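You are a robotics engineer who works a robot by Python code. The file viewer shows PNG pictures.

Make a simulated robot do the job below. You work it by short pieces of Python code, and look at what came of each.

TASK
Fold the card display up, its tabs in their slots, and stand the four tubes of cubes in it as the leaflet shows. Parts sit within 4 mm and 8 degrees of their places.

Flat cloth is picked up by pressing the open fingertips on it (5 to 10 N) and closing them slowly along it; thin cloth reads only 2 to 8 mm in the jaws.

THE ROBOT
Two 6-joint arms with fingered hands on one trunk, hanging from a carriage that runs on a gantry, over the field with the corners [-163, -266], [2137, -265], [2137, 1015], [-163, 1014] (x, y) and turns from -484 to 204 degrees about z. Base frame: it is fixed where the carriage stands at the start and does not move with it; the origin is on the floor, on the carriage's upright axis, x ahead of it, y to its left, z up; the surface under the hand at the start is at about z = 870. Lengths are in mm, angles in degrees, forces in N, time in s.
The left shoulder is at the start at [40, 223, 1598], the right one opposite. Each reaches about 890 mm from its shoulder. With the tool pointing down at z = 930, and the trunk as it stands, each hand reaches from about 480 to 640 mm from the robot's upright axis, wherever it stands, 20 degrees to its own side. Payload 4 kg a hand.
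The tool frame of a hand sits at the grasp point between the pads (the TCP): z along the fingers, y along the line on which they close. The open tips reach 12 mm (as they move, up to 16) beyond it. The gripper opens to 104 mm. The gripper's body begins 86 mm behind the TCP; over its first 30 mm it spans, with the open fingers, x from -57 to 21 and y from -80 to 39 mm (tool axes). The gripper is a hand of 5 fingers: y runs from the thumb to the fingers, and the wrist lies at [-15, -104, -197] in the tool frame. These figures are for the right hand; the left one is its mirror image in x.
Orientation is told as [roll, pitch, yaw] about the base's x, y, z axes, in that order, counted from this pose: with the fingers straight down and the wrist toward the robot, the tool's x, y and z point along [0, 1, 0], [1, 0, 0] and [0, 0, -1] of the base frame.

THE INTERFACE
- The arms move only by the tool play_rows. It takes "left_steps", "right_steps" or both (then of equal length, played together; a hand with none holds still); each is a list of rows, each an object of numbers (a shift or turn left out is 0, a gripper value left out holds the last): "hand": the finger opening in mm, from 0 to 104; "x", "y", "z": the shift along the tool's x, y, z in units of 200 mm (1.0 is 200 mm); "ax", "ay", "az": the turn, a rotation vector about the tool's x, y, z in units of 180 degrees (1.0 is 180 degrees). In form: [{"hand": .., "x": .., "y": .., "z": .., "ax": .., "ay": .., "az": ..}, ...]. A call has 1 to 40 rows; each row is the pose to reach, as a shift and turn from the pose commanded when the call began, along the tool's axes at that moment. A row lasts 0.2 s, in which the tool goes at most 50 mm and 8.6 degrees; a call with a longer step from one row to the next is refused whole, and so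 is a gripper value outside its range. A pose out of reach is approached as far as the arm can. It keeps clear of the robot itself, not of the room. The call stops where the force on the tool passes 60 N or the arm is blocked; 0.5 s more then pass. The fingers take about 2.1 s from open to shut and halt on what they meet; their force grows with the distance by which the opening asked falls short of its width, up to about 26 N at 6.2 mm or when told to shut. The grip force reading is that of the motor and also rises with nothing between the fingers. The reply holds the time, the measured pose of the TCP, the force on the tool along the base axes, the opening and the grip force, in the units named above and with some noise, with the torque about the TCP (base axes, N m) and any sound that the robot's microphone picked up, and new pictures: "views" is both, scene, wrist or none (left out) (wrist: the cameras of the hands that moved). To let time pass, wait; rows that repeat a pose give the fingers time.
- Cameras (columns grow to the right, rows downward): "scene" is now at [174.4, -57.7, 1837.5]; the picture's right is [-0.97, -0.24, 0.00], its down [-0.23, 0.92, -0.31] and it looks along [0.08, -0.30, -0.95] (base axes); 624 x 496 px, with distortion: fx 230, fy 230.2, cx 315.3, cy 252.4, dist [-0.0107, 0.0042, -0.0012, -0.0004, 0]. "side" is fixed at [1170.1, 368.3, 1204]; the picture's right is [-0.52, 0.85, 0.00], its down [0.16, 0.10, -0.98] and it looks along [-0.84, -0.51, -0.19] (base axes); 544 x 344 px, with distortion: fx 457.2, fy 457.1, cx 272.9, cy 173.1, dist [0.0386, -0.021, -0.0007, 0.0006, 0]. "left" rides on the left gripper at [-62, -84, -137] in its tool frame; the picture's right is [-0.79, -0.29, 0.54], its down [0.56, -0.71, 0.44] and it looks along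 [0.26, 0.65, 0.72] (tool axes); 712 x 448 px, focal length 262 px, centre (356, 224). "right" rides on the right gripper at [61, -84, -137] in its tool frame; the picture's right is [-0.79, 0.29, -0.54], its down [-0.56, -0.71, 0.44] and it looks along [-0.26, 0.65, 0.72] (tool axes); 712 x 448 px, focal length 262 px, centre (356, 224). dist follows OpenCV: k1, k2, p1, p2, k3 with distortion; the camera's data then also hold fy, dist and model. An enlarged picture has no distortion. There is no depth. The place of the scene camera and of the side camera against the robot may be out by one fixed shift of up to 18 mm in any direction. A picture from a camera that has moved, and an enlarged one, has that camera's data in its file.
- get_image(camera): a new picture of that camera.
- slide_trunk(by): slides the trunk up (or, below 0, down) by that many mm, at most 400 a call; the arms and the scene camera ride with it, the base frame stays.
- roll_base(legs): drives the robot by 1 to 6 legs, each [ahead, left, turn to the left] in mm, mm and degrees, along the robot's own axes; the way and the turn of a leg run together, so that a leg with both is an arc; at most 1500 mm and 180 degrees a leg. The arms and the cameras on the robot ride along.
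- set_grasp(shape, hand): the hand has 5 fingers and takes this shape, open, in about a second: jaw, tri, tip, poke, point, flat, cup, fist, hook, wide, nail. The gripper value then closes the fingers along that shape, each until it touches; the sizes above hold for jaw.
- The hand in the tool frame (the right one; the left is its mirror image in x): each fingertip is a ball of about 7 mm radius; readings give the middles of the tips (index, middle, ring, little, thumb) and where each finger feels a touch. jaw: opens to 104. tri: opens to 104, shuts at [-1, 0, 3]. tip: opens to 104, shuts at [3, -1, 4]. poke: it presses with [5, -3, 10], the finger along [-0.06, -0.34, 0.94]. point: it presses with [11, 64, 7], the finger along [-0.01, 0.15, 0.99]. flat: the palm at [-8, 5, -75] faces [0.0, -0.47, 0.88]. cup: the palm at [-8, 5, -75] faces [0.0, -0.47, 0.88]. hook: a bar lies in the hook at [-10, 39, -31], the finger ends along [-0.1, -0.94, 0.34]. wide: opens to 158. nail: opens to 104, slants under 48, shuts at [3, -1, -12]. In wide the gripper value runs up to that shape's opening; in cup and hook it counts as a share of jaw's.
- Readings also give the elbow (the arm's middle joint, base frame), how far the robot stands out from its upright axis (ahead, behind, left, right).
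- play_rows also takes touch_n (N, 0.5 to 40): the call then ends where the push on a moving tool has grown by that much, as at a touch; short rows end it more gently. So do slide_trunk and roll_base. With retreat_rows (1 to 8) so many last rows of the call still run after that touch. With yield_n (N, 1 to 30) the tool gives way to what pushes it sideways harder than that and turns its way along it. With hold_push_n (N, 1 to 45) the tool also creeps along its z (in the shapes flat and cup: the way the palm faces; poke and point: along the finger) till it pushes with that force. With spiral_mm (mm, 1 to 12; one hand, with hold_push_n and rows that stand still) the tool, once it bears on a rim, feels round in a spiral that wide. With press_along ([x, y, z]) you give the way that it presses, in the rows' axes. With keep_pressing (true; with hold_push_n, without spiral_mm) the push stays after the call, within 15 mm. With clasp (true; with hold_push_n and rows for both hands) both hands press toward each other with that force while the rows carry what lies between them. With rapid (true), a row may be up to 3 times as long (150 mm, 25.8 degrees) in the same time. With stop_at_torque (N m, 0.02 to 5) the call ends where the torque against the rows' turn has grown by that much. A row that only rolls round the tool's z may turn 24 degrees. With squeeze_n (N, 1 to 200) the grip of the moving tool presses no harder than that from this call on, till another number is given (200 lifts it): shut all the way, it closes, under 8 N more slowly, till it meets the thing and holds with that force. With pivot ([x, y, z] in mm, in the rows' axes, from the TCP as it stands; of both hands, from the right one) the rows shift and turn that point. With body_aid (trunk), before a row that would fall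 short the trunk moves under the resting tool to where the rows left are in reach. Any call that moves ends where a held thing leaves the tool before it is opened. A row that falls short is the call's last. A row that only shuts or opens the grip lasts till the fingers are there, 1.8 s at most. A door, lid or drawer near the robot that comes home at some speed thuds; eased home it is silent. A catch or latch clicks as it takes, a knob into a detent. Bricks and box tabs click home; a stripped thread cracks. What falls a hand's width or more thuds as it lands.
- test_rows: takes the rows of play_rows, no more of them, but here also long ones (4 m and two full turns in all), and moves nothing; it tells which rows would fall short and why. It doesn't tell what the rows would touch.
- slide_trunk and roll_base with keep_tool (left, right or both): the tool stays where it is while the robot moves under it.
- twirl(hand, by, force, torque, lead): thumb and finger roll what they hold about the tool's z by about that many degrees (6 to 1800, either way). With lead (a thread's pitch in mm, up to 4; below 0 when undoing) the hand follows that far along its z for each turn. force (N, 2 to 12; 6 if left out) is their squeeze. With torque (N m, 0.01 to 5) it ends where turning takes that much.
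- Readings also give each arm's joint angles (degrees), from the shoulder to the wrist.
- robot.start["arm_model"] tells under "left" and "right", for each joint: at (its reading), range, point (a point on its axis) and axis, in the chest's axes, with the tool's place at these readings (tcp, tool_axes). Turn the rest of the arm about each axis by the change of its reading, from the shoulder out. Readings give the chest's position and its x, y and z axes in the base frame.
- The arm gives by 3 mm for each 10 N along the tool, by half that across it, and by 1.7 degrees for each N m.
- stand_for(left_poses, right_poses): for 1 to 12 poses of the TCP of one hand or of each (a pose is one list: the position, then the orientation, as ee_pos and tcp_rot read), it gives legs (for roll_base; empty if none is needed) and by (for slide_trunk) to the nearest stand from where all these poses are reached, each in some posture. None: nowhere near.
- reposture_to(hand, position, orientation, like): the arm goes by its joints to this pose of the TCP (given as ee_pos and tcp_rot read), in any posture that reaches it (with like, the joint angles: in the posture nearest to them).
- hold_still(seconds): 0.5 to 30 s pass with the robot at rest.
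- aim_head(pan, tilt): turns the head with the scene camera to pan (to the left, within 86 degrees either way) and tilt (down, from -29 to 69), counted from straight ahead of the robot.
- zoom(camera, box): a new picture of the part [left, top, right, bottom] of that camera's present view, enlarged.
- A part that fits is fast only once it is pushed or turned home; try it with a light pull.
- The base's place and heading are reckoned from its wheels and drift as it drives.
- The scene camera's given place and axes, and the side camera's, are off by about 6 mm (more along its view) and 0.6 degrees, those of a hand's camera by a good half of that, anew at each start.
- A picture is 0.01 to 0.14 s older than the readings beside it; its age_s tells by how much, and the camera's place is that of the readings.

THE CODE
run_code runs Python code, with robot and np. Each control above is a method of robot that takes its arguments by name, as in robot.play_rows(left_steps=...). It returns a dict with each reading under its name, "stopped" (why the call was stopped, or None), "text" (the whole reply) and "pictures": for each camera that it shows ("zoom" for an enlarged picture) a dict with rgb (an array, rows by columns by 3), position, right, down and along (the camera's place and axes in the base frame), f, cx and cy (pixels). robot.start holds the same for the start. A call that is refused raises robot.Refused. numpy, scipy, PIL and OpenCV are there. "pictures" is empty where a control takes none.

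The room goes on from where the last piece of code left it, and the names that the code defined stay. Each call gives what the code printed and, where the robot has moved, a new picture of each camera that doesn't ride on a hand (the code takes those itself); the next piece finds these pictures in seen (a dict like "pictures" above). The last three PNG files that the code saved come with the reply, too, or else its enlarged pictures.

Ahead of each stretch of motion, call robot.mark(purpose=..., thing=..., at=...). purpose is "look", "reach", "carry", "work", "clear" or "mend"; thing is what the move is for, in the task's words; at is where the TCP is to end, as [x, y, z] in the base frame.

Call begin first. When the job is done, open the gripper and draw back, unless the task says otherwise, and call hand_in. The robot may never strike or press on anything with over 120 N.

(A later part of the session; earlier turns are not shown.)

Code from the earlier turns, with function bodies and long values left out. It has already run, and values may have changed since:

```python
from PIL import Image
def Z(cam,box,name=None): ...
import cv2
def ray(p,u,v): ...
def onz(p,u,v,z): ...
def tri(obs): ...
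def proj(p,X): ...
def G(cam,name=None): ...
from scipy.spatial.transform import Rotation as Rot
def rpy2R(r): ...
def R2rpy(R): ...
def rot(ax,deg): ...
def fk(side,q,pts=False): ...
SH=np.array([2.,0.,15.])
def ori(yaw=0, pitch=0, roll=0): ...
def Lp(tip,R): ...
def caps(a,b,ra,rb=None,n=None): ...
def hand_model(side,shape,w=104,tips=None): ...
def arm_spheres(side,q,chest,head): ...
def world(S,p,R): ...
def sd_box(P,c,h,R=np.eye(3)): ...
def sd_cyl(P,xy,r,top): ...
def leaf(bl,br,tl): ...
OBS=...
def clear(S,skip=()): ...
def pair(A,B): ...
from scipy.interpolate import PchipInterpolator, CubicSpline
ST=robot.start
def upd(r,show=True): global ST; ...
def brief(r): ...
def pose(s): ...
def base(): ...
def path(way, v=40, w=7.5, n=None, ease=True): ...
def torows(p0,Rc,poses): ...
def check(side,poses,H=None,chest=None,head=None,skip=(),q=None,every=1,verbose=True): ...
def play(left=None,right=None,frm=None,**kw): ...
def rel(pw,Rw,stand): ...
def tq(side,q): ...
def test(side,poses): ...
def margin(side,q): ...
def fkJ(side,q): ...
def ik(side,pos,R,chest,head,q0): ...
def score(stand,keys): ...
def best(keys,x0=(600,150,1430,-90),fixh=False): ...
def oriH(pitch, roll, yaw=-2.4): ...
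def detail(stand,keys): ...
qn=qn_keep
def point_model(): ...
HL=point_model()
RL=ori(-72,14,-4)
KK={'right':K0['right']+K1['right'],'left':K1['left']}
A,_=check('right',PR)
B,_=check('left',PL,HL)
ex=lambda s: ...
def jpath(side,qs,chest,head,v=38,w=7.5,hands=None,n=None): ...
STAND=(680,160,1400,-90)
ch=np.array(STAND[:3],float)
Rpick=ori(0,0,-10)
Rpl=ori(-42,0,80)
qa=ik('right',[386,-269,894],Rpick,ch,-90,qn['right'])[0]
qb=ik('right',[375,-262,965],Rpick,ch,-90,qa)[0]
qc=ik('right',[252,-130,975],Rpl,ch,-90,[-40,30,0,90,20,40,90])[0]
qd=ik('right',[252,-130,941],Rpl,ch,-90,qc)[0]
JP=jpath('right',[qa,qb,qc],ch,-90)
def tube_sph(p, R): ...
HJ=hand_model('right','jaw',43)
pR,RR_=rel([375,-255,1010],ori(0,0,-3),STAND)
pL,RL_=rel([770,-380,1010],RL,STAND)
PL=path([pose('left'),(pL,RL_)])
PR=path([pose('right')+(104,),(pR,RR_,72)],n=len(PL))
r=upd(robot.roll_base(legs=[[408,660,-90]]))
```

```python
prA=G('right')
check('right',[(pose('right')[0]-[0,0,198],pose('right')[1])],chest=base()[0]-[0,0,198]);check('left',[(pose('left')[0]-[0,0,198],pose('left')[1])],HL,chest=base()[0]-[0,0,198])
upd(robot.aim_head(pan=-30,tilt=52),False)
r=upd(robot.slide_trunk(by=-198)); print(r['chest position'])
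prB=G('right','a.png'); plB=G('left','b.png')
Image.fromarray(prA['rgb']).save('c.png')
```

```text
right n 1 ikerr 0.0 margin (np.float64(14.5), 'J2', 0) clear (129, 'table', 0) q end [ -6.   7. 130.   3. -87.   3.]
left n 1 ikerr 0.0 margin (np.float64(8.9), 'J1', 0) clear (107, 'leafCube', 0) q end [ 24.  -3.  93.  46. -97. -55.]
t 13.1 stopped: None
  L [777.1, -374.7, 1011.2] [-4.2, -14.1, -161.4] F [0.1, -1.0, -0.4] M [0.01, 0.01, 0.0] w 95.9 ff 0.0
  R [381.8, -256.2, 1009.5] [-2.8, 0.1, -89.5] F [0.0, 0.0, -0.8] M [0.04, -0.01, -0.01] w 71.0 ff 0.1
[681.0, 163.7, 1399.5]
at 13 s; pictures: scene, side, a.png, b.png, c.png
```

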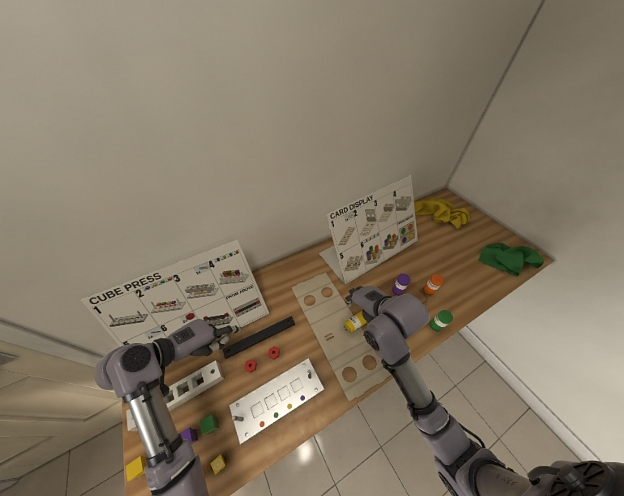

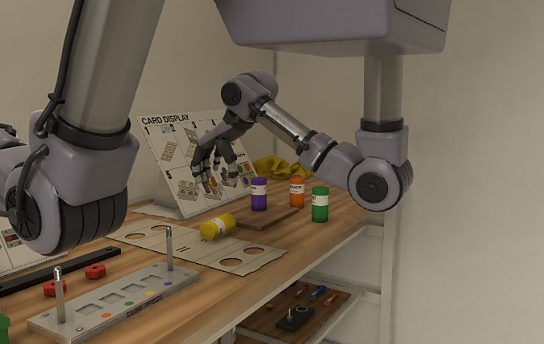

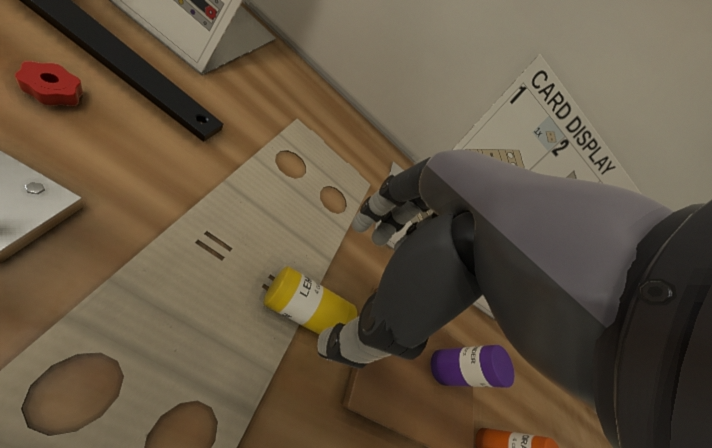

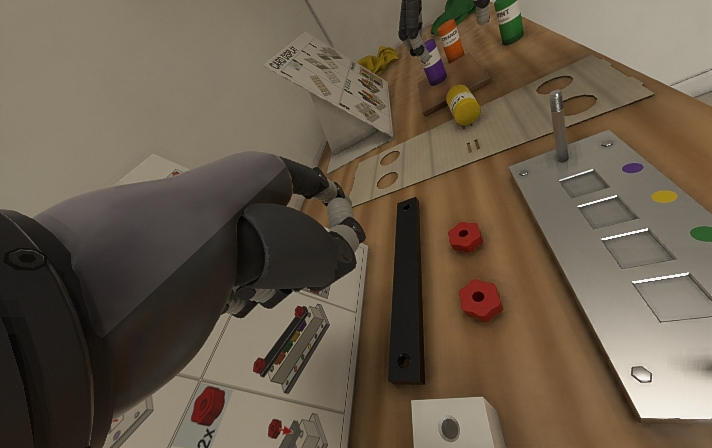

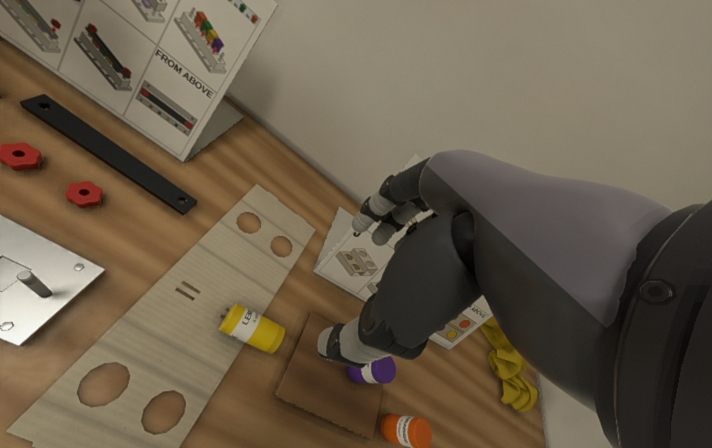

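```python
b1=Z('right',[180,215,360,345],'a.png')
b2=Z('right',[225,110,385,225],'b.png')
b3=Z('left',[345,70,535,210],'c.png')
```

```text
at 13 s; pictures: a.png, b.png, c.png
```

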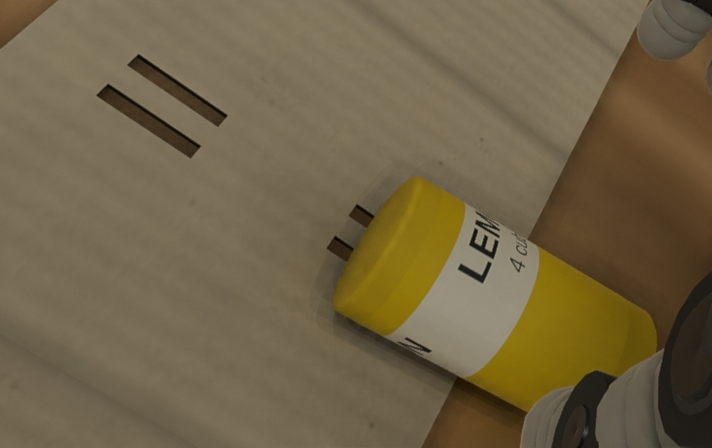

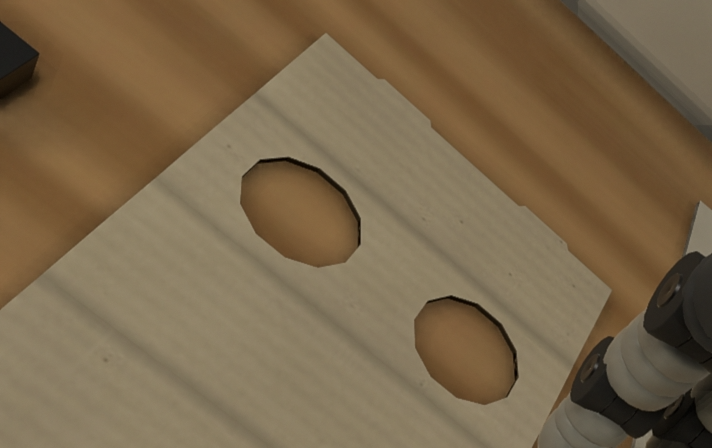

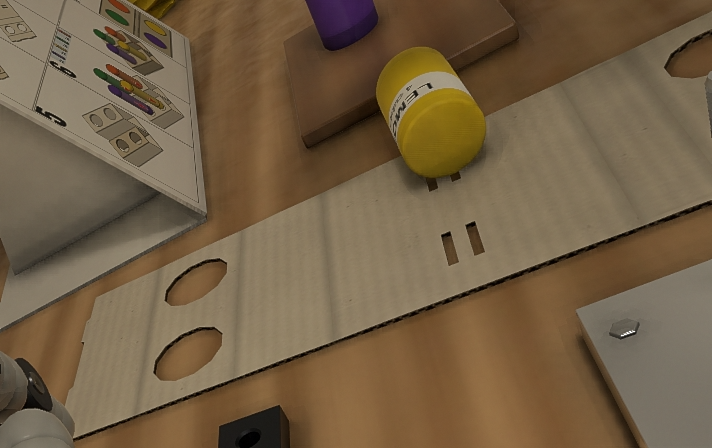

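```python
print('slotF +x far',tri([(b1,138,54.5),(b3,448,265)]))
print('slotN +x near',tri([(b1,96,96),(b3,484,251)]))
print('slotF -x far',tri([(b1,228,116),(b3,441,235)]))
print('farM',tri([(b2,611,290),(b3,95,296)]))
print('hP',tri([(b2,300,212),(b3,187,354)]),'hM',tri([(b2,466,350),(b3,196,282)]))
print('tube top',tri([(b1,377,243),(b3,442,137)]))
print('A/B',tri([(prA,258,183.5),(b2,326,33)]),tri([(prA,315.5,230),(b2,611,290)]))
def ortho(p,x0,x1,y0,y1,z,sc=2,sh=np.zeros(3)):
    xs=np.arange(x1,x0,-1/sc);ys=np.arange(y0,y1,1/sc);X,Y=np.meshgrid(xs,ys)
    uv=proj(p,np.c_[X.ravel(),Y.ravel(),np.full(X.size,z)]-sh).reshape(*X.shape,2).astype(np.float32)
    return cv2.remap(p['rgb'],uv[...,0],uv[...,1],cv2.INTER_CUBIC)
for zz in (870,873):
    print(zz,[onz(b2,*q,zz) for q in [(326,33),(611,290),(300,212),(466,350)]],[onz(b1,*q,zz) for q in [(138,54.5),(96,96),(228,116)]])
print('tube sides',[onz(b1,*q,895) for q in [(420,177),(337,311),(645,312),(525,410)]])
o=ortho(prB,300,560,-560,-60,873); Image.fromarray(o).save('a.png')
```

```text
slotF +x far (array([ 482.5, -290.7,  873. ]), [0.5995474384468483, 0.5995474384468831])
slotN +x near (array([ 483.2, -274.1,  872.9]), [0.43555470235056704, 0.4355547023506316])
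slotF -x far (array([ 452.7, -289.3,  872.4]), [0.26572812855846595, 0.265728128558579])
farM (array([ 341.9, -513.2,  875. ]), [1.8862886795127938, 1.8862886795127474])
hP (array([ 461.3, -435.6,  872.8]), [1.3556887885712314, 1.3556887885712678]) hM (array([ 385.3, -431.5,  873.2]), [1.042849107421571, 1.042849107421502])
tube top (array([ 399.5, -271.6,  895.2]), [1.0104779136500448, 1.0104779136500492])
A/B (array([ 496.9, -525.3,  869.2]), [0.5568746712930647, 0.5568746712929878]) (array([ 342.2, -511.3,  874.1]), [0.2043139760249388, 0.2043139760250271])
870 [array([ 497.3, -524.2,  870. ]), array([ 340.7, -516.5,  870. ]), array([ 461.6, -436.4,  870. ]), array([ 384.9, -433.2,  870. ])] [array([ 482.9, -291.4,  870. ]), array([ 483.6, -274.7,  870. ]), array([ 452.8, -290. ,  870. ])]
873 [array([ 496.8, -520.3,  873. ]), array([ 341.9, -512.7,  873. ]), array([ 461.5, -433.5,  873. ]), array([ 385.6, -430.3,  873. ])] [array([ 482.6, -290. ,  873. ]), array([ 483.2, -273.6,  873. ]), array([ 452.8, -288.7,  873. ])]
tube sides [array([ 398.4, -294.6,  895. ]), array([ 399.9, -249.2,  895. ]), array([ 310.9, -297.8,  895. ]), array([ 338.2, -251.5,  895. ])]
at 13 s; pictures: a.png
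```

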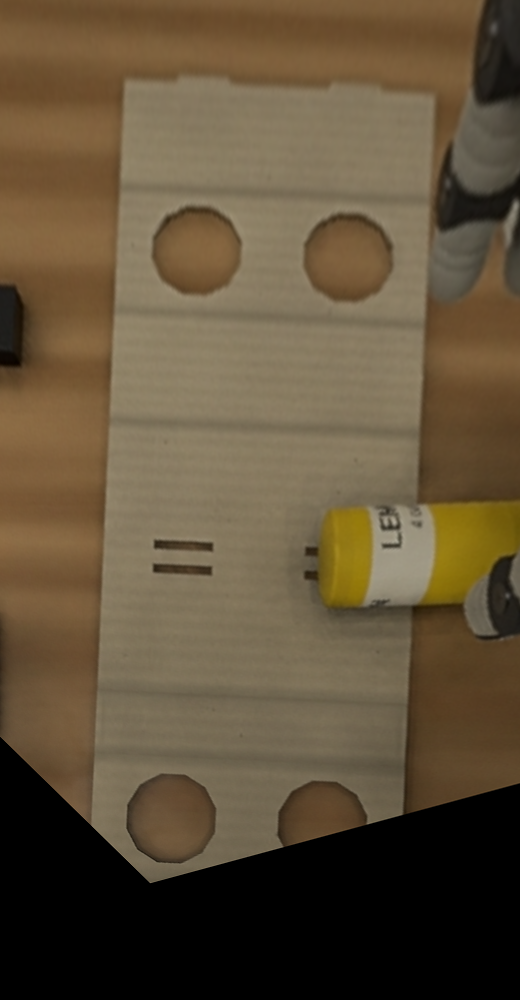

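```python
for k in ('purple','orange','green'): pass
OBS['purple']=lambda P:sd_cyl(P,[146,-301],22,972);OBS['orange']=lambda P:sd_cyl(P,[32,-245],22,960);OBS['green']=lambda P:sd_cyl(P,[117,-130],22,960)
OBS['post1']=lambda P:sd_cyl(P,[596,-199],6,975)
Rpick=ori(2.2,0,-10); ppick=np.array([381,-272.5,895.])
P=path([pose('right')+(71,),(ppick+[5,0,45],Rpick,70),(ppick,Rpick,68)],v=28)
check('right',P)
robot.mark(purpose='reach',thing='yellow tube',at=ppick.tolist())
play(right=P)
r=play(right=[(*pose('right'),0)],squeeze_n=14)
print(r['right_fingertips'])
G('right','a.png');Z('side',[170,150,300,260],'b.png');
```

```text
right n 6 ikerr 0.0 margin (np.float64(9.1), 'J1', 3) clear (13, 'table', 5) q end [ -8.   1. 109.  -7. -64.  -4.]
t 14.6 stopped: None
  L [776.7, -372.7, 1009.7] [-4.2, -14.1, -161.4] F [0.5, -0.3, 0.0] M [0.02, -0.01, -0.01] w 95.9 ff 0.1
  R [382.3, -270.8, 896.1] [-9.9, 0.0, -87.9] F [-0.1, -0.1, 0.7] M [0.01, -0.01, 0.01] w 67.7 ff 0.0
  | right joints allow a turn about the tool's z of: [40.0, -110.0]
t 16.3 stopped: None
  L [776.6, -372.8, 1009.6] [-4.2, -14.1, -161.4] F [0.5, 0.8, 0.2] M [-0.01, -0.07, 0.0] w 95.9 ff 0.2
  R [382.0, -270.9, 896.4] [-9.9, 0.0, -87.9] F [-0.7, 0.5, 0.0] M [0.02, 0.04, 0.0] w 37.3 ff 14.3
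  | left_mean force: [-0.01, -0.14, -0.1]
  | right_mean force: [-0.11, -0.06, 0.09]
  | right_touch: [[8.1, 20.9, 3.7], [-10.3, 19.2, 3.4], [-27.5, 16.8, 1.9], -, [-0.1, -22.7, 3.1]]
  | right joints allow a turn about the tool's z of: [40.0, -110.0]
[[7.3, 24.9, 4.7], [-10.0, 25.0, 3.7], [-27.9, 22.9, 0.3], [-48.5, 22.5, -11.6], [-0.1, -28.3, 3.1]]
at 16 s; pictures: scene, side, a.png, b.png
```

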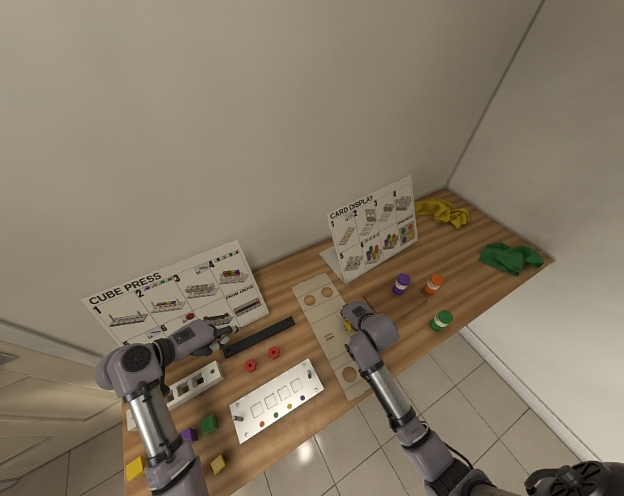

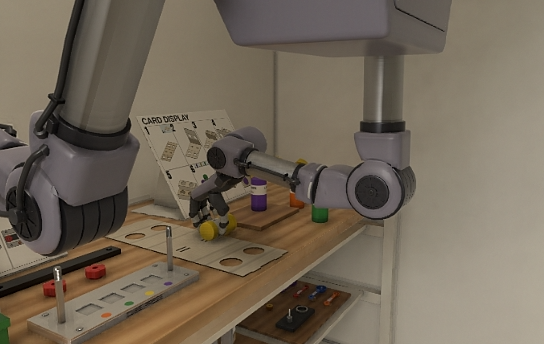

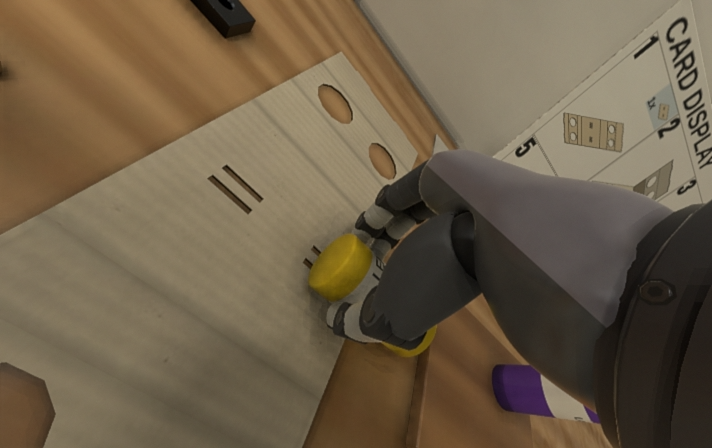

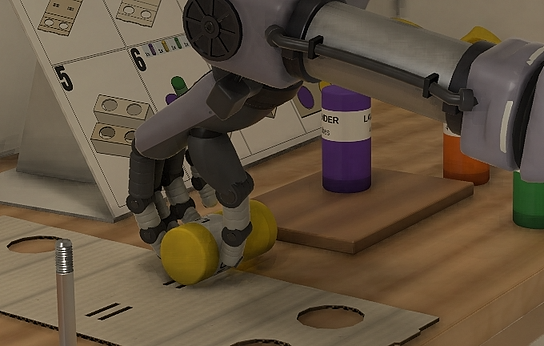

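```python
from PIL import ImageDraw
def overlay(p,lines,name,sh=np.zeros(3),col=(255,0,0),scale=1):
    im=Image.fromarray(p['rgb'])
    if scale!=1: im=im.resize((im.width*scale,im.height*scale),Image.LANCZOS)
    d=ImageDraw.Draw(im)
    for L in lines:
        uv=(proj(p,np.array(L)-sh)+0.5)*scale-0.5; d.line([tuple(a) for a in uv],fill=col,width=1)
    im.save(name)
def cyl(top,a,r=21.5,L=90):
    a=np.array(a,float)/np.linalg.norm(a); e=np.cross(a,[0.3,0.5,0.8]);e/=np.linalg.norm(e);f=np.cross(a,e);t=np.linspace(0,2*np.pi,37)[:,None]
    return [np.array(top)-a*h+r*(np.cos(t)*e+np.sin(t)*f) for h in (0,L)]
aT=np.array([np.cos(np.radians(10)),0.10,-np.sin(np.radians(10))]);aT/=np.linalg.norm(aT)
cT=np.array([0,-1.2,2.0])
p,R=pose('right')
zz=Z('right',[290,215,450,365])
overlay(zz,cyl(p+R@(cT+aT*19),R@aT),'a.png')
def wpath(side,q0,q1,posway,n):
    ch,h=base();C=rot([0,0,1],h); out=[];q=np.array(q0,float)
    ts=np.linspace(0,1,n+1)[1:]; ts=ts*0.6+0.4*(0.5-0.5*np.cos(np.pi*ts))
    fp=PchipInterpolator([a[0] for a in posway],[a[1] for a in posway]); fs=PchipInterpolator([a[0] for a in posway],[a[2] for a in posway])
    for t in ts:
        q[4:]=q0[4:]+(q1[4:]-q0[4:])*fs(t); tgt=C.T@(fp(t)-ch)
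        for it in range(30):
            T,RR,PP,J=fkJ(side,q); e=tgt-T
            if np.linalg.norm(e)<.05: break
            q[[0,1,3]]+=np.clip(np.degrees(np.linalg.solve(J[:3,:3],e)),-10,10)
        out.append((C@T+ch,C@RR,None))
    return out
def steps(p0,R0_,P):
    a=[(p0,R0_)]+P; return max(np.linalg.norm(a[i+1][0]-a[i][0]) for i in range(len(P))),max(np.degrees(Rot.from_matrix(a[i][1].T@a[i+1][1]).magnitude()) for i in range(len(P)))
def align(R,a,b):
    v=R@a; ax=np.cross(v,b); return rot(ax,np.degrees(np.arcsin(np.linalg.norm(ax))))@R
Rpl=align(ori(-42,0,80),aT,np.array([0,0,1.])); phov=np.array([250,-132,962.])
ch,h=base(); q0=np.array(ST['right_joint angles']); q1=ik('right',phov,Rpl,ch,h,[-45,35,0,90,20,40,90])[0];print(q0,q1)
P=wpath('right',q0,q1,[(0,p,0),(0.18,p+[-4,4,55],0.04),(0.6,np.array([315,-195,985.]),0.58),(1,phov,1)],24)
print(steps(p,R,P),np.degrees(Rot.from_matrix(P[-1][1].T@Rpl).magnitude()))
check('right',P,HJ)
print([clear(world(caps(cT-aT*60,cT+aT*8,23),a[0],a[1]))[0] for a in P])
print(test('right',P+[(phov-[0,0,22],Rpl)])[:200])
```

```text
[ -8.4   0.6   0.  109.4  -7.3 -63.7  -3.6] [-47.4  39.2   0.   94.   27.4  40.1  86. ]
(np.float64(80.68545630829183), np.float64(15.927532877696764)) 0.005000301711954568
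right n 24 ikerr 0.2 margin (np.float64(10.1), 'J1', 0) clear (14, 'green', 21) q end [-47.  39.  94.  27.  40.  86.]
[11, 22, 33, 43, 52, 56, 57, 58, 58, 57, 58, 58, 59, 89, 87, 87, 88, 79, 58, 62, 22, 16, 12, 9]
right hand would fall short: row 21 (row 21: joint 1 at its end (1 is at the shoulder); short by 48.0 mm and 9.0 degrees; another posture of the arm reaches the last pose; with body_aid the robot look
at 16 s; pictures: scene, side, a.png
```

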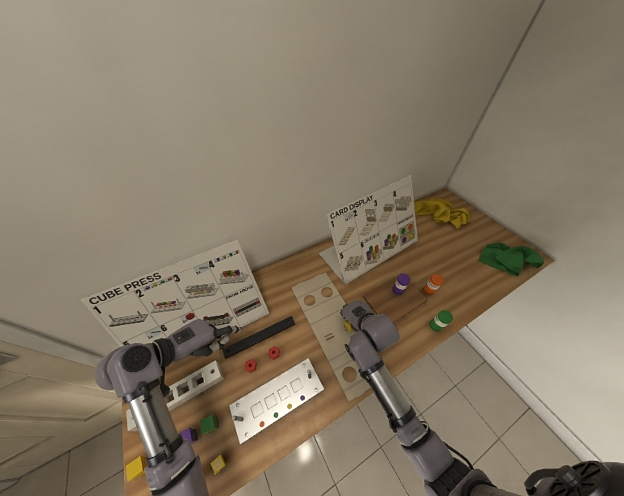

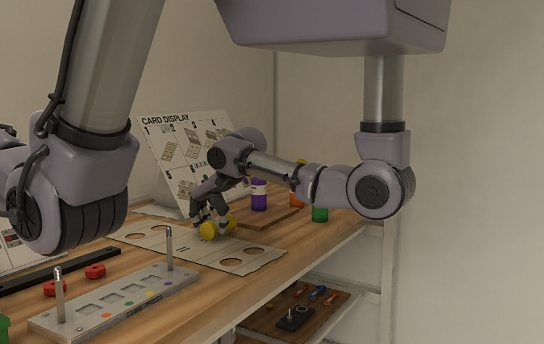

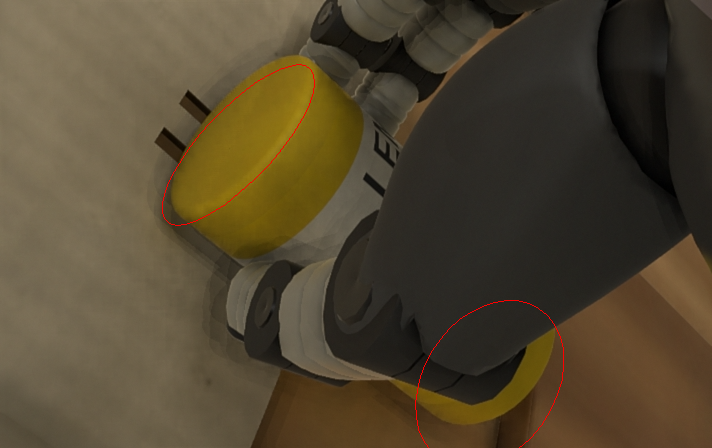

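```python
def lift_q(side,q,dz):
    q=q.copy(); tgt=fk(side,q)[0]+[0,0,dz]
    for it in range(40):
        T,RR,PP,J=fkJ(side,q); Jp=J[:3][:,[0,1,2]]; e=tgt-T
        q[[0,1,3]]+=np.degrees(Jp.T@np.linalg.solve(Jp@Jp.T+900*np.eye(3),e))
    return q
aT=np.array([np.cos(np.radians(10)),0.05,-np.sin(np.radians(10))]);aT/=np.linalg.norm(aT)
Rpl=align(ori(-42,0,80),aT,np.array([0,0,1.])); phov=np.array([252,-135,962.])
q1=ik('right',phov,Rpl,ch,h,[-45,35,0,90,20,40,90])[0]
qb=ik('right',p+[-3,2,50],R,ch,h,q0)[0]
C=rot([0,0,1],h); qs=[q0,qb]
for f,zt in ((0.25,965),(0.5,975),(0.75,978)):
    qm=qb+(q1-qb)*f; qm=lift_q('right',qm,zt-(fk('right',qm)[0][2]+ch[2])); qs.append(qm)
qs.append(q1); print(np.array(qs).round())
P=jpath('right',qs,ch,h)
print(np.array([a[0] for a in P]).round().T, steps(p,R,P))
check('right',P,HJ)
print([clear(world(caps(cT-aT*50,cT+aT*0,22),a[0],a[1]))[0] for a in P])
print(test('right',P+[(phov-[0,0,22],Rpl)])[:200])
```

```text
[[ -8.   1.   0. 109.  -7. -64.  -4.]
 [ -7.   1.   0. 118.  -6. -73.  -4.]
 [-20.  14.   0. 122.   2. -46.  18.]
 [-34.  34.   0. 119.  11. -18.  41.]
 [-48.  60.   0. 111.  20.  10.  64.]
 [-48.  40.   0.  96.  29.  38.  87.]]
[[ 381.  378.  371.  367.  364.  357.  347.  337.  321.  310.  304.  297.  288.  278.  269.  260.  254.  252.]
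 [-271. -271. -274. -273. -269. -262. -249. -231. -206. -193. -194. -193. -189. -182. -171. -158. -143. -135.]
 [ 916.  952.  959.  961.  965.  968.  972.  975.  971.  974.  982.  986.  988.  986.  981.  975.  966.  962.]] (np.float64(35.823946747996075), np.float64(7.450825451478207))
right n 18 ikerr 0.1 margin (np.float64(10.2), 'J1', 0) clear (15, 'green', 15) q end [-48.  40.  96.  29.  38.  87.]
[22, 57, 61, 59, 57, 53, 49, 45, 36, 35, 38, 40, 40, 40, 40, 33, 24, 20]
every row is in reach
right fingertips at the last pose, as now bent (base frame): [[239.0, -158.0, 947.0], [236.0, -157.0, 930.0], [231.0, -151.0, 912.0], [220.0, -141.0, 895.0], [272.0, -117.0, 937.
at 16 s; pictures: scene, side
```

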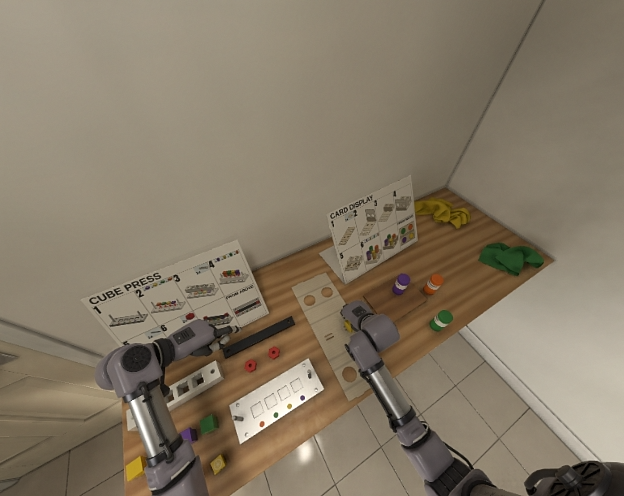

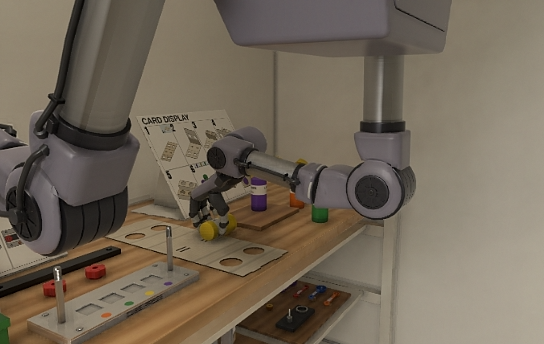

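```python
Rpl=align(ori(-48,0,80),aT,np.array([0,0,1.])); phov=np.array([262,-138,960.])
q1=ik('right',phov,Rpl,ch,h,[-45,35,0,90,20,40,90])[0]
qs=[q0,qb]
for f,zt in ((0.25,965),(0.5,973),(0.75,974)):
    qm=qb+(q1-qb)*f; qm=lift_q('right',qm,zt-(fk('right',qm)[0][2]+ch[2])); qs.append(qm)
qs.append(q1)
P=jpath('right',qs,ch,h); P[-1]=(phov,Rpl,None)
check('right',P,HJ); cl=[clear(world(caps(cT-aT*50,cT+aT*0,22),a[0],a[1]))[0] for a in P];print(cl,steps(p,R,P))
t=test('right',P+[(phov-[0,0,22],Rpl)]);print(t[:60])
if t.startswith('every') and min(cl)>12:
    robot.mark(purpose='carry',thing='yellow tube',at=[262,-138,941])
    r=play(right=P); print(r['right_joint angles'])
    zs=Z('side',[240,170,340,250]); zr=Z('right',[290,215,450,365]); zh=Z('scene',[355,300,425,360])
    p,R=pose('right')
    overlay(zs,cyl(p+R@(cT+aT*19),R@aT),'a.png',SH+[-7,-2,0]);overlay(zr,cyl(p+R@(cT+aT*19),R@aT),'b.png');overlay(zh,cyl(p+R@(cT+aT*19),R@aT),'c.png',SH)
```

```text
right n 18 ikerr 0.1 margin (np.float64(10.2), 'J1', 0) clear (33, 'table', 0) q end [-49.  38. 102.  41.  33.  73.]
[21, 56, 63, 62, 59, 55, 52, 51, 47, 37, 35, 35, 34, 34, 30, 26, 20, 18] (np.float64(35.40923277066099), np.float64(7.085496732596137))
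every row is in reach
right fingertips at the last pose, as 
t 20.4 stopped: None
  L [776.7, -372.7, 1009.6] [-4.2, -14.1, -161.4] F [0.0, 0.1, -1.0] M [0.0, 0.01, -0.03] w 95.9 ff 0.0
  R [261.5, -137.1, 957.8] [79.9, -3.3, -138.1] F [-0.8, 0.5, -1.5] M [0.01, 0.01, -0.01] w 34.3 ff 13.8
  | right_touch: [[7.9, 19.4, 4.1], [-9.4, 19.0, 4.8], -, -, [0.8, -20.6, 3.1]]
  | right joints allow a turn about the tool's z of: [40.0, -110.0]
[-48.6, 37.0, 0.0, 101.1, 40.0, 33.7, 74.3]
at 20 s; pictures: scene, side, a.png, b.png, c.png
```

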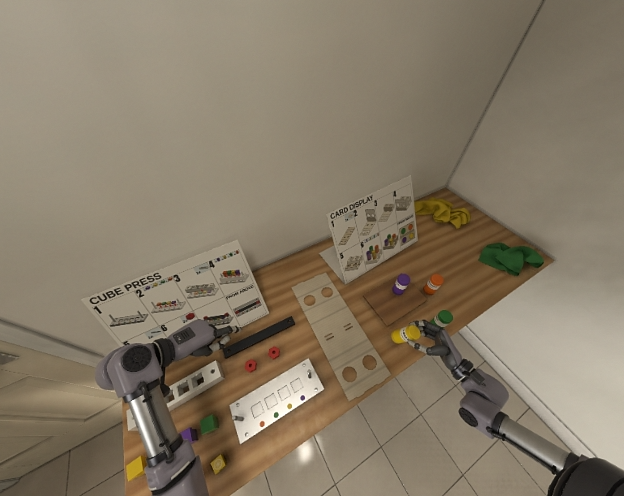

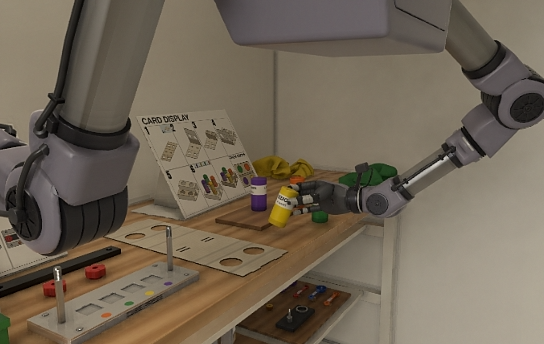

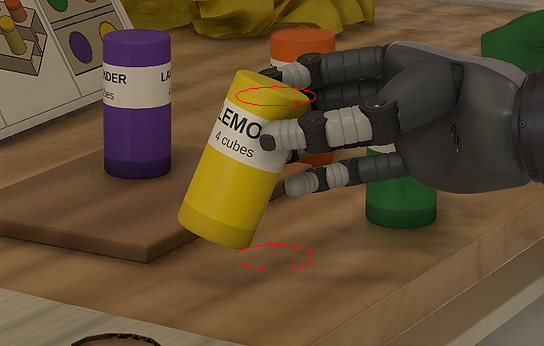

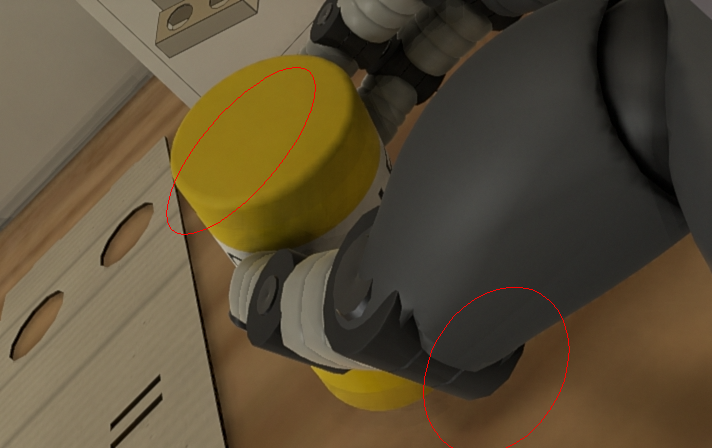

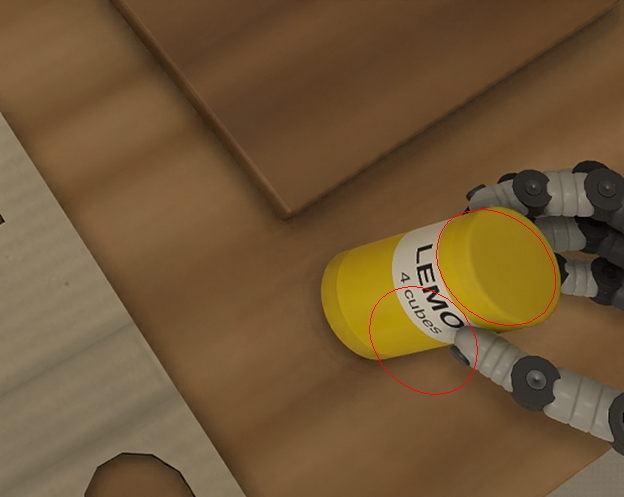

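```python
def shifted(p,sh): q=dict(p); q['position']=np.array(p['position'])+sh; return q
# refit the fixed cameras' shifts on the card as the hand cameras placed it
sA=Z('scene',[285,268,395,400]); Image.fromarray(sA['rgb']).save('a.png')
def mask_col(rgb,kind):
    hsv=cv2.cvtColor(rgb,cv2.COLOR_RGB2HSV).astype(int);H,S,V=hsv[...,0],hsv[...,1],hsv[...,2]
    return {'yellow':(H>=19)&(H<=32)&(S>185)&(V>45),'green':(H>45)&(H<85)&(S>110),'purple':(H>120)&(H<150)&(S>110),'orange':(H>=5)&(H<=14)&(S>200)&(V>70)}[kind]
top,e1=tri([(shifted(zs,SH+[-7,-2,0]),273,86),(shifted(zh,SH),500,266),(zr,262,132)])
bot,e2=tri([(shifted(zs,SH+[-7,-2,0]),212,230),(shifted(zh,SH),372,306)])
a=(top-bot)/np.linalg.norm(top-bot);print(top,e1,bot,e2,np.linalg.norm(top-bot),a.round(3).tolist(),(R.T@a).round(3).tolist())
overlay(zs,cyl(top,a,21,88),'a.png',SH+[-7,-2,0]);overlay(zr,cyl(top,a,21,88),'b.png');overlay(zh,cyl(top,a,21,88),'c.png',SH)
```

```text
[ 260.6 -138.5  977.4] [4.43048184719628, 2.6102985864375348, 3.49725044335425] [ 283.4 -160.4  904.2] [4.493235389317789, 4.493235389317739] 79.74055646000336 [-0.286, 0.274, 0.918] [0.831, 0.083, -0.55]
at 20 s; pictures: a.png, b.png, c.png
```

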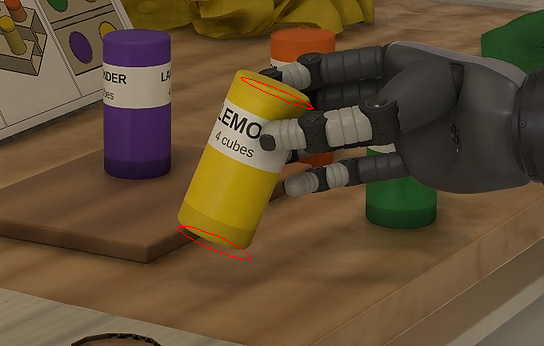

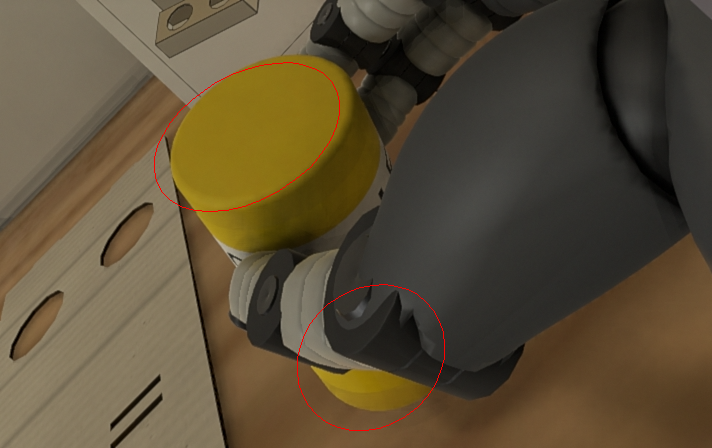

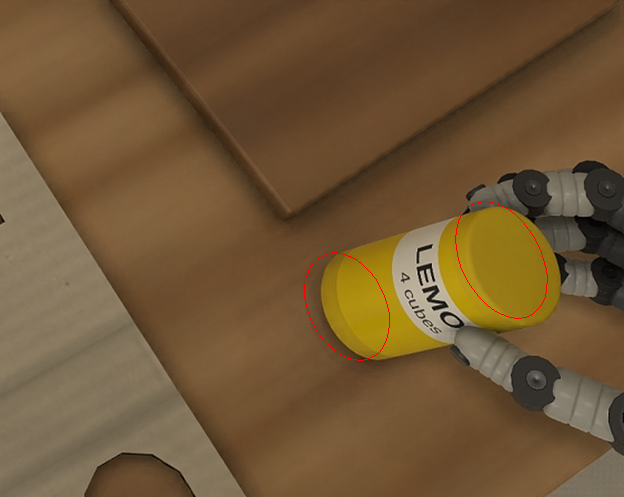

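```python
aT=R.T@a
Rpl=align(R,aT,np.array([0,0,1.])); p1=np.array([262,-138,946.])
P=path([(p,R),(p1,Rpl)],w=6.5)
check('right',P,HJ); print(test('right',P)[:50])
r=play(right=P)
zs=Z('side',[240,170,340,250],'a.png'); zh=Z('scene',[375,305,445,365],'c.png'); zr=Z('right',[290,215,450,365],'b.png')
```

```text
right n 5 ikerr 0.1 margin (np.float64(6.4), 'J0', 4) clear (37, 'table', 0) q end [-60.  63. 119. 107.  34.  13.]
every row is in reach
right fingertips at the last
t 21.8 stopped: None
  L [776.7, -372.7, 1009.6] [-4.2, -14.1, -161.4] F [0.9, -0.4, -0.4] M [0.01, 0.0, 0.03] w 95.9 ff 0.2
  R [262.4, -140.7, 947.2] [56.6, -4.5, -136.4] F [-1.0, 0.0, -1.3] M [0.0, -0.03, -0.02] w 34.2 ff 13.9
  | right_touch: [[8.1, 20.2, 4.0], [-8.9, 18.3, 5.3], -, -, [-0.4, -21.2, 2.8]]
  | right joints allow a turn about the tool's z of: [40.0, -10.0]
at 22 s; pictures: scene, side, a.png, c.png, b.png
```

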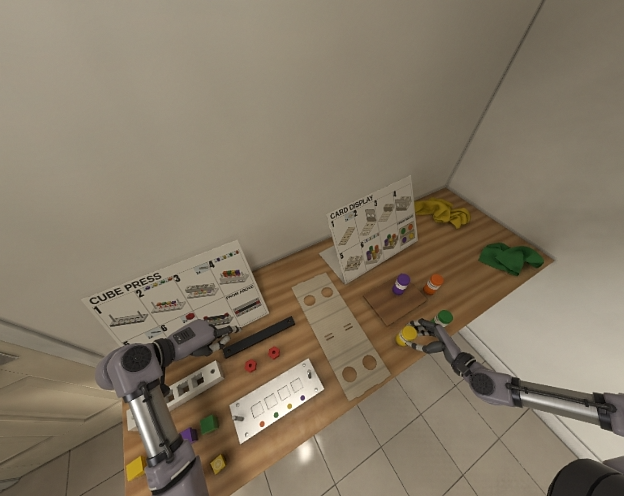

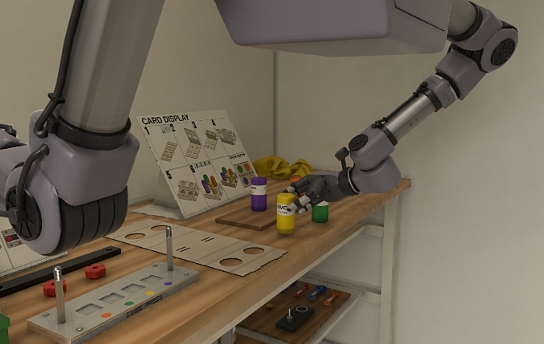

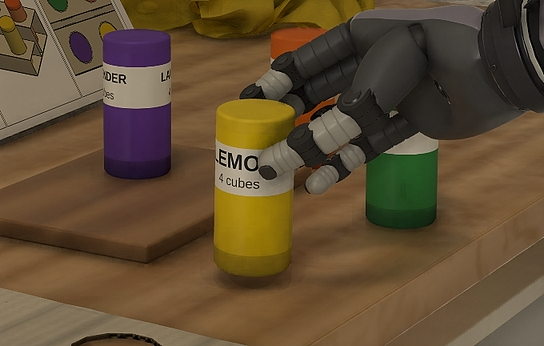

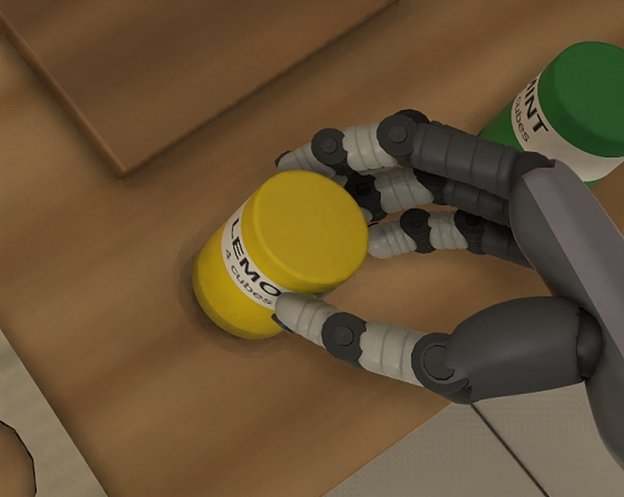

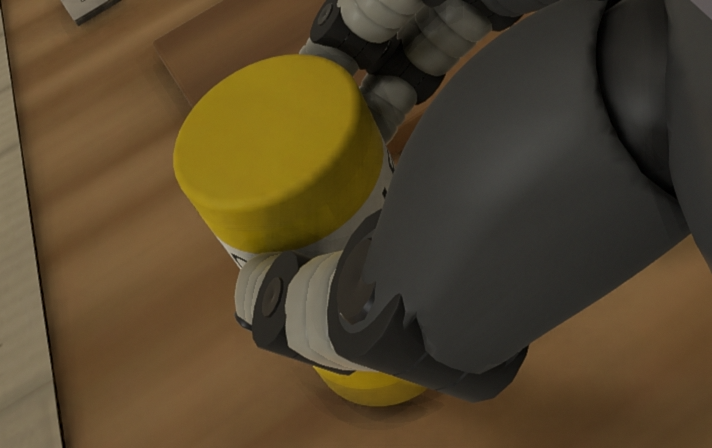

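```python
p,R=pose('right')
r=play(right=[(p-[0,0,d],R) for d in np.arange(2,21,2)],touch_n=2)
print(r['right_joint angles'])
zs=Z('side',[240,170,340,250],'a.png');
```

```text
t 23.5 stopped: stopped in row 6 (right hand): the force on the tool changed by as much as was asked; the commanded pose now lies on the row's line, as far along as the tool got
  L [776.6, -372.8, 1009.6] [-4.2, -14.1, -161.4] F [0.4, 0.5, 0.7] M [-0.01, 0.02, -0.03] w 95.9 ff 0.1
  R [261.7, -140.5, 940.0] [56.7, -4.6, -136.4] F [0.3, -0.1, -0.4] M [0.03, 0.02, 0.03] w 34.2 ff 14.3
  | right_touch: [[8.4, 20.5, 4.0], [-9.2, 18.7, 5.2], -, -, [0.5, -20.9, 3.7]]
  | right joints allow a turn about the tool's z of: [50.0, -10.0]
  | stopped in row 6 (right hand): the force on the tool changed by as much as was asked; the commanded pose now lies on the row's line, as far along as the tool got
[-57.4, 60.4, 0.0, 117.5, 105.7, 31.0, 12.4]
at 23 s; pictures: scene, side, a.png
```

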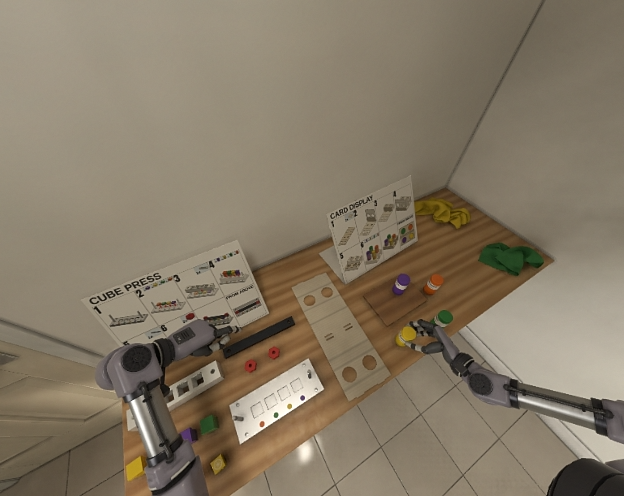

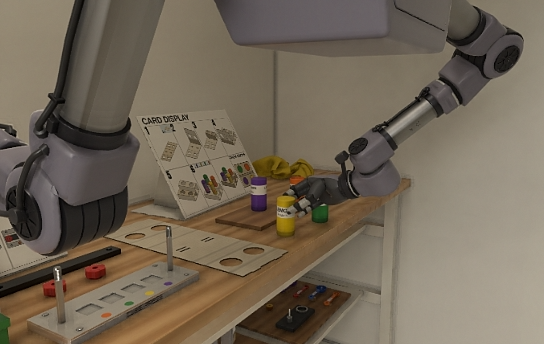

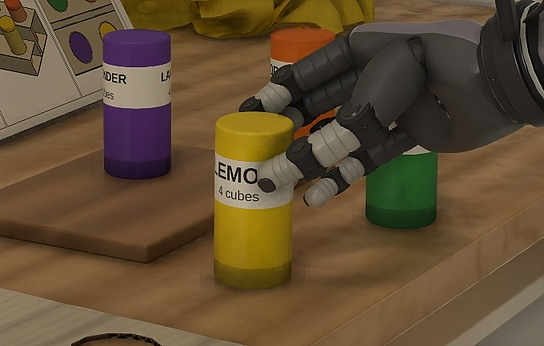

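```python
robot.mark(purpose='clear',thing='yellow tube',at=[250,-110,1000])
r=play(right=[(*pose('right'),72)])
print(r['right_fingertips'])
sA=Z('scene',[285,265,365,329]); sB=Z('scene',[305,305,385,369]); sC=Z('scene',[322,340,402,404])
Image.fromarray(sA['rgb']).save('a.png');Image.fromarray(sB['rgb']).save('b.png');Image.fromarray(sC['rgb']).save('c.png')
```

```text
t 25.2 stopped: None
  L [776.7, -372.8, 1009.6] [-4.2, -14.1, -161.4] F [0.6, 0.0, 0.6] M [0.0, -0.01, 0.01] w 95.9 ff 0.0
  R [261.9, -140.4, 940.0] [56.7, -4.6, -136.4] F [-0.8, -0.3, 0.4] M [0.01, -0.01, -0.02] w 70.3 ff 0.1
  | left_mean force: [0.04, 0.12, 0.15]
  | right_mean force: [0.1, 0.16, 0.25]
  | right joints allow a turn about the tool's z of: [50.0, -10.0]
[[9.3, 42.8, 3.9], [-10.0, 43.2, 3.5], [-30.2, 43.4, 0.0], [-51.6, 43.4, -13.2], [-0.1, -44.0, 3.0]]
at 25 s; pictures: scene, side, a.png, b.png, c.png
```

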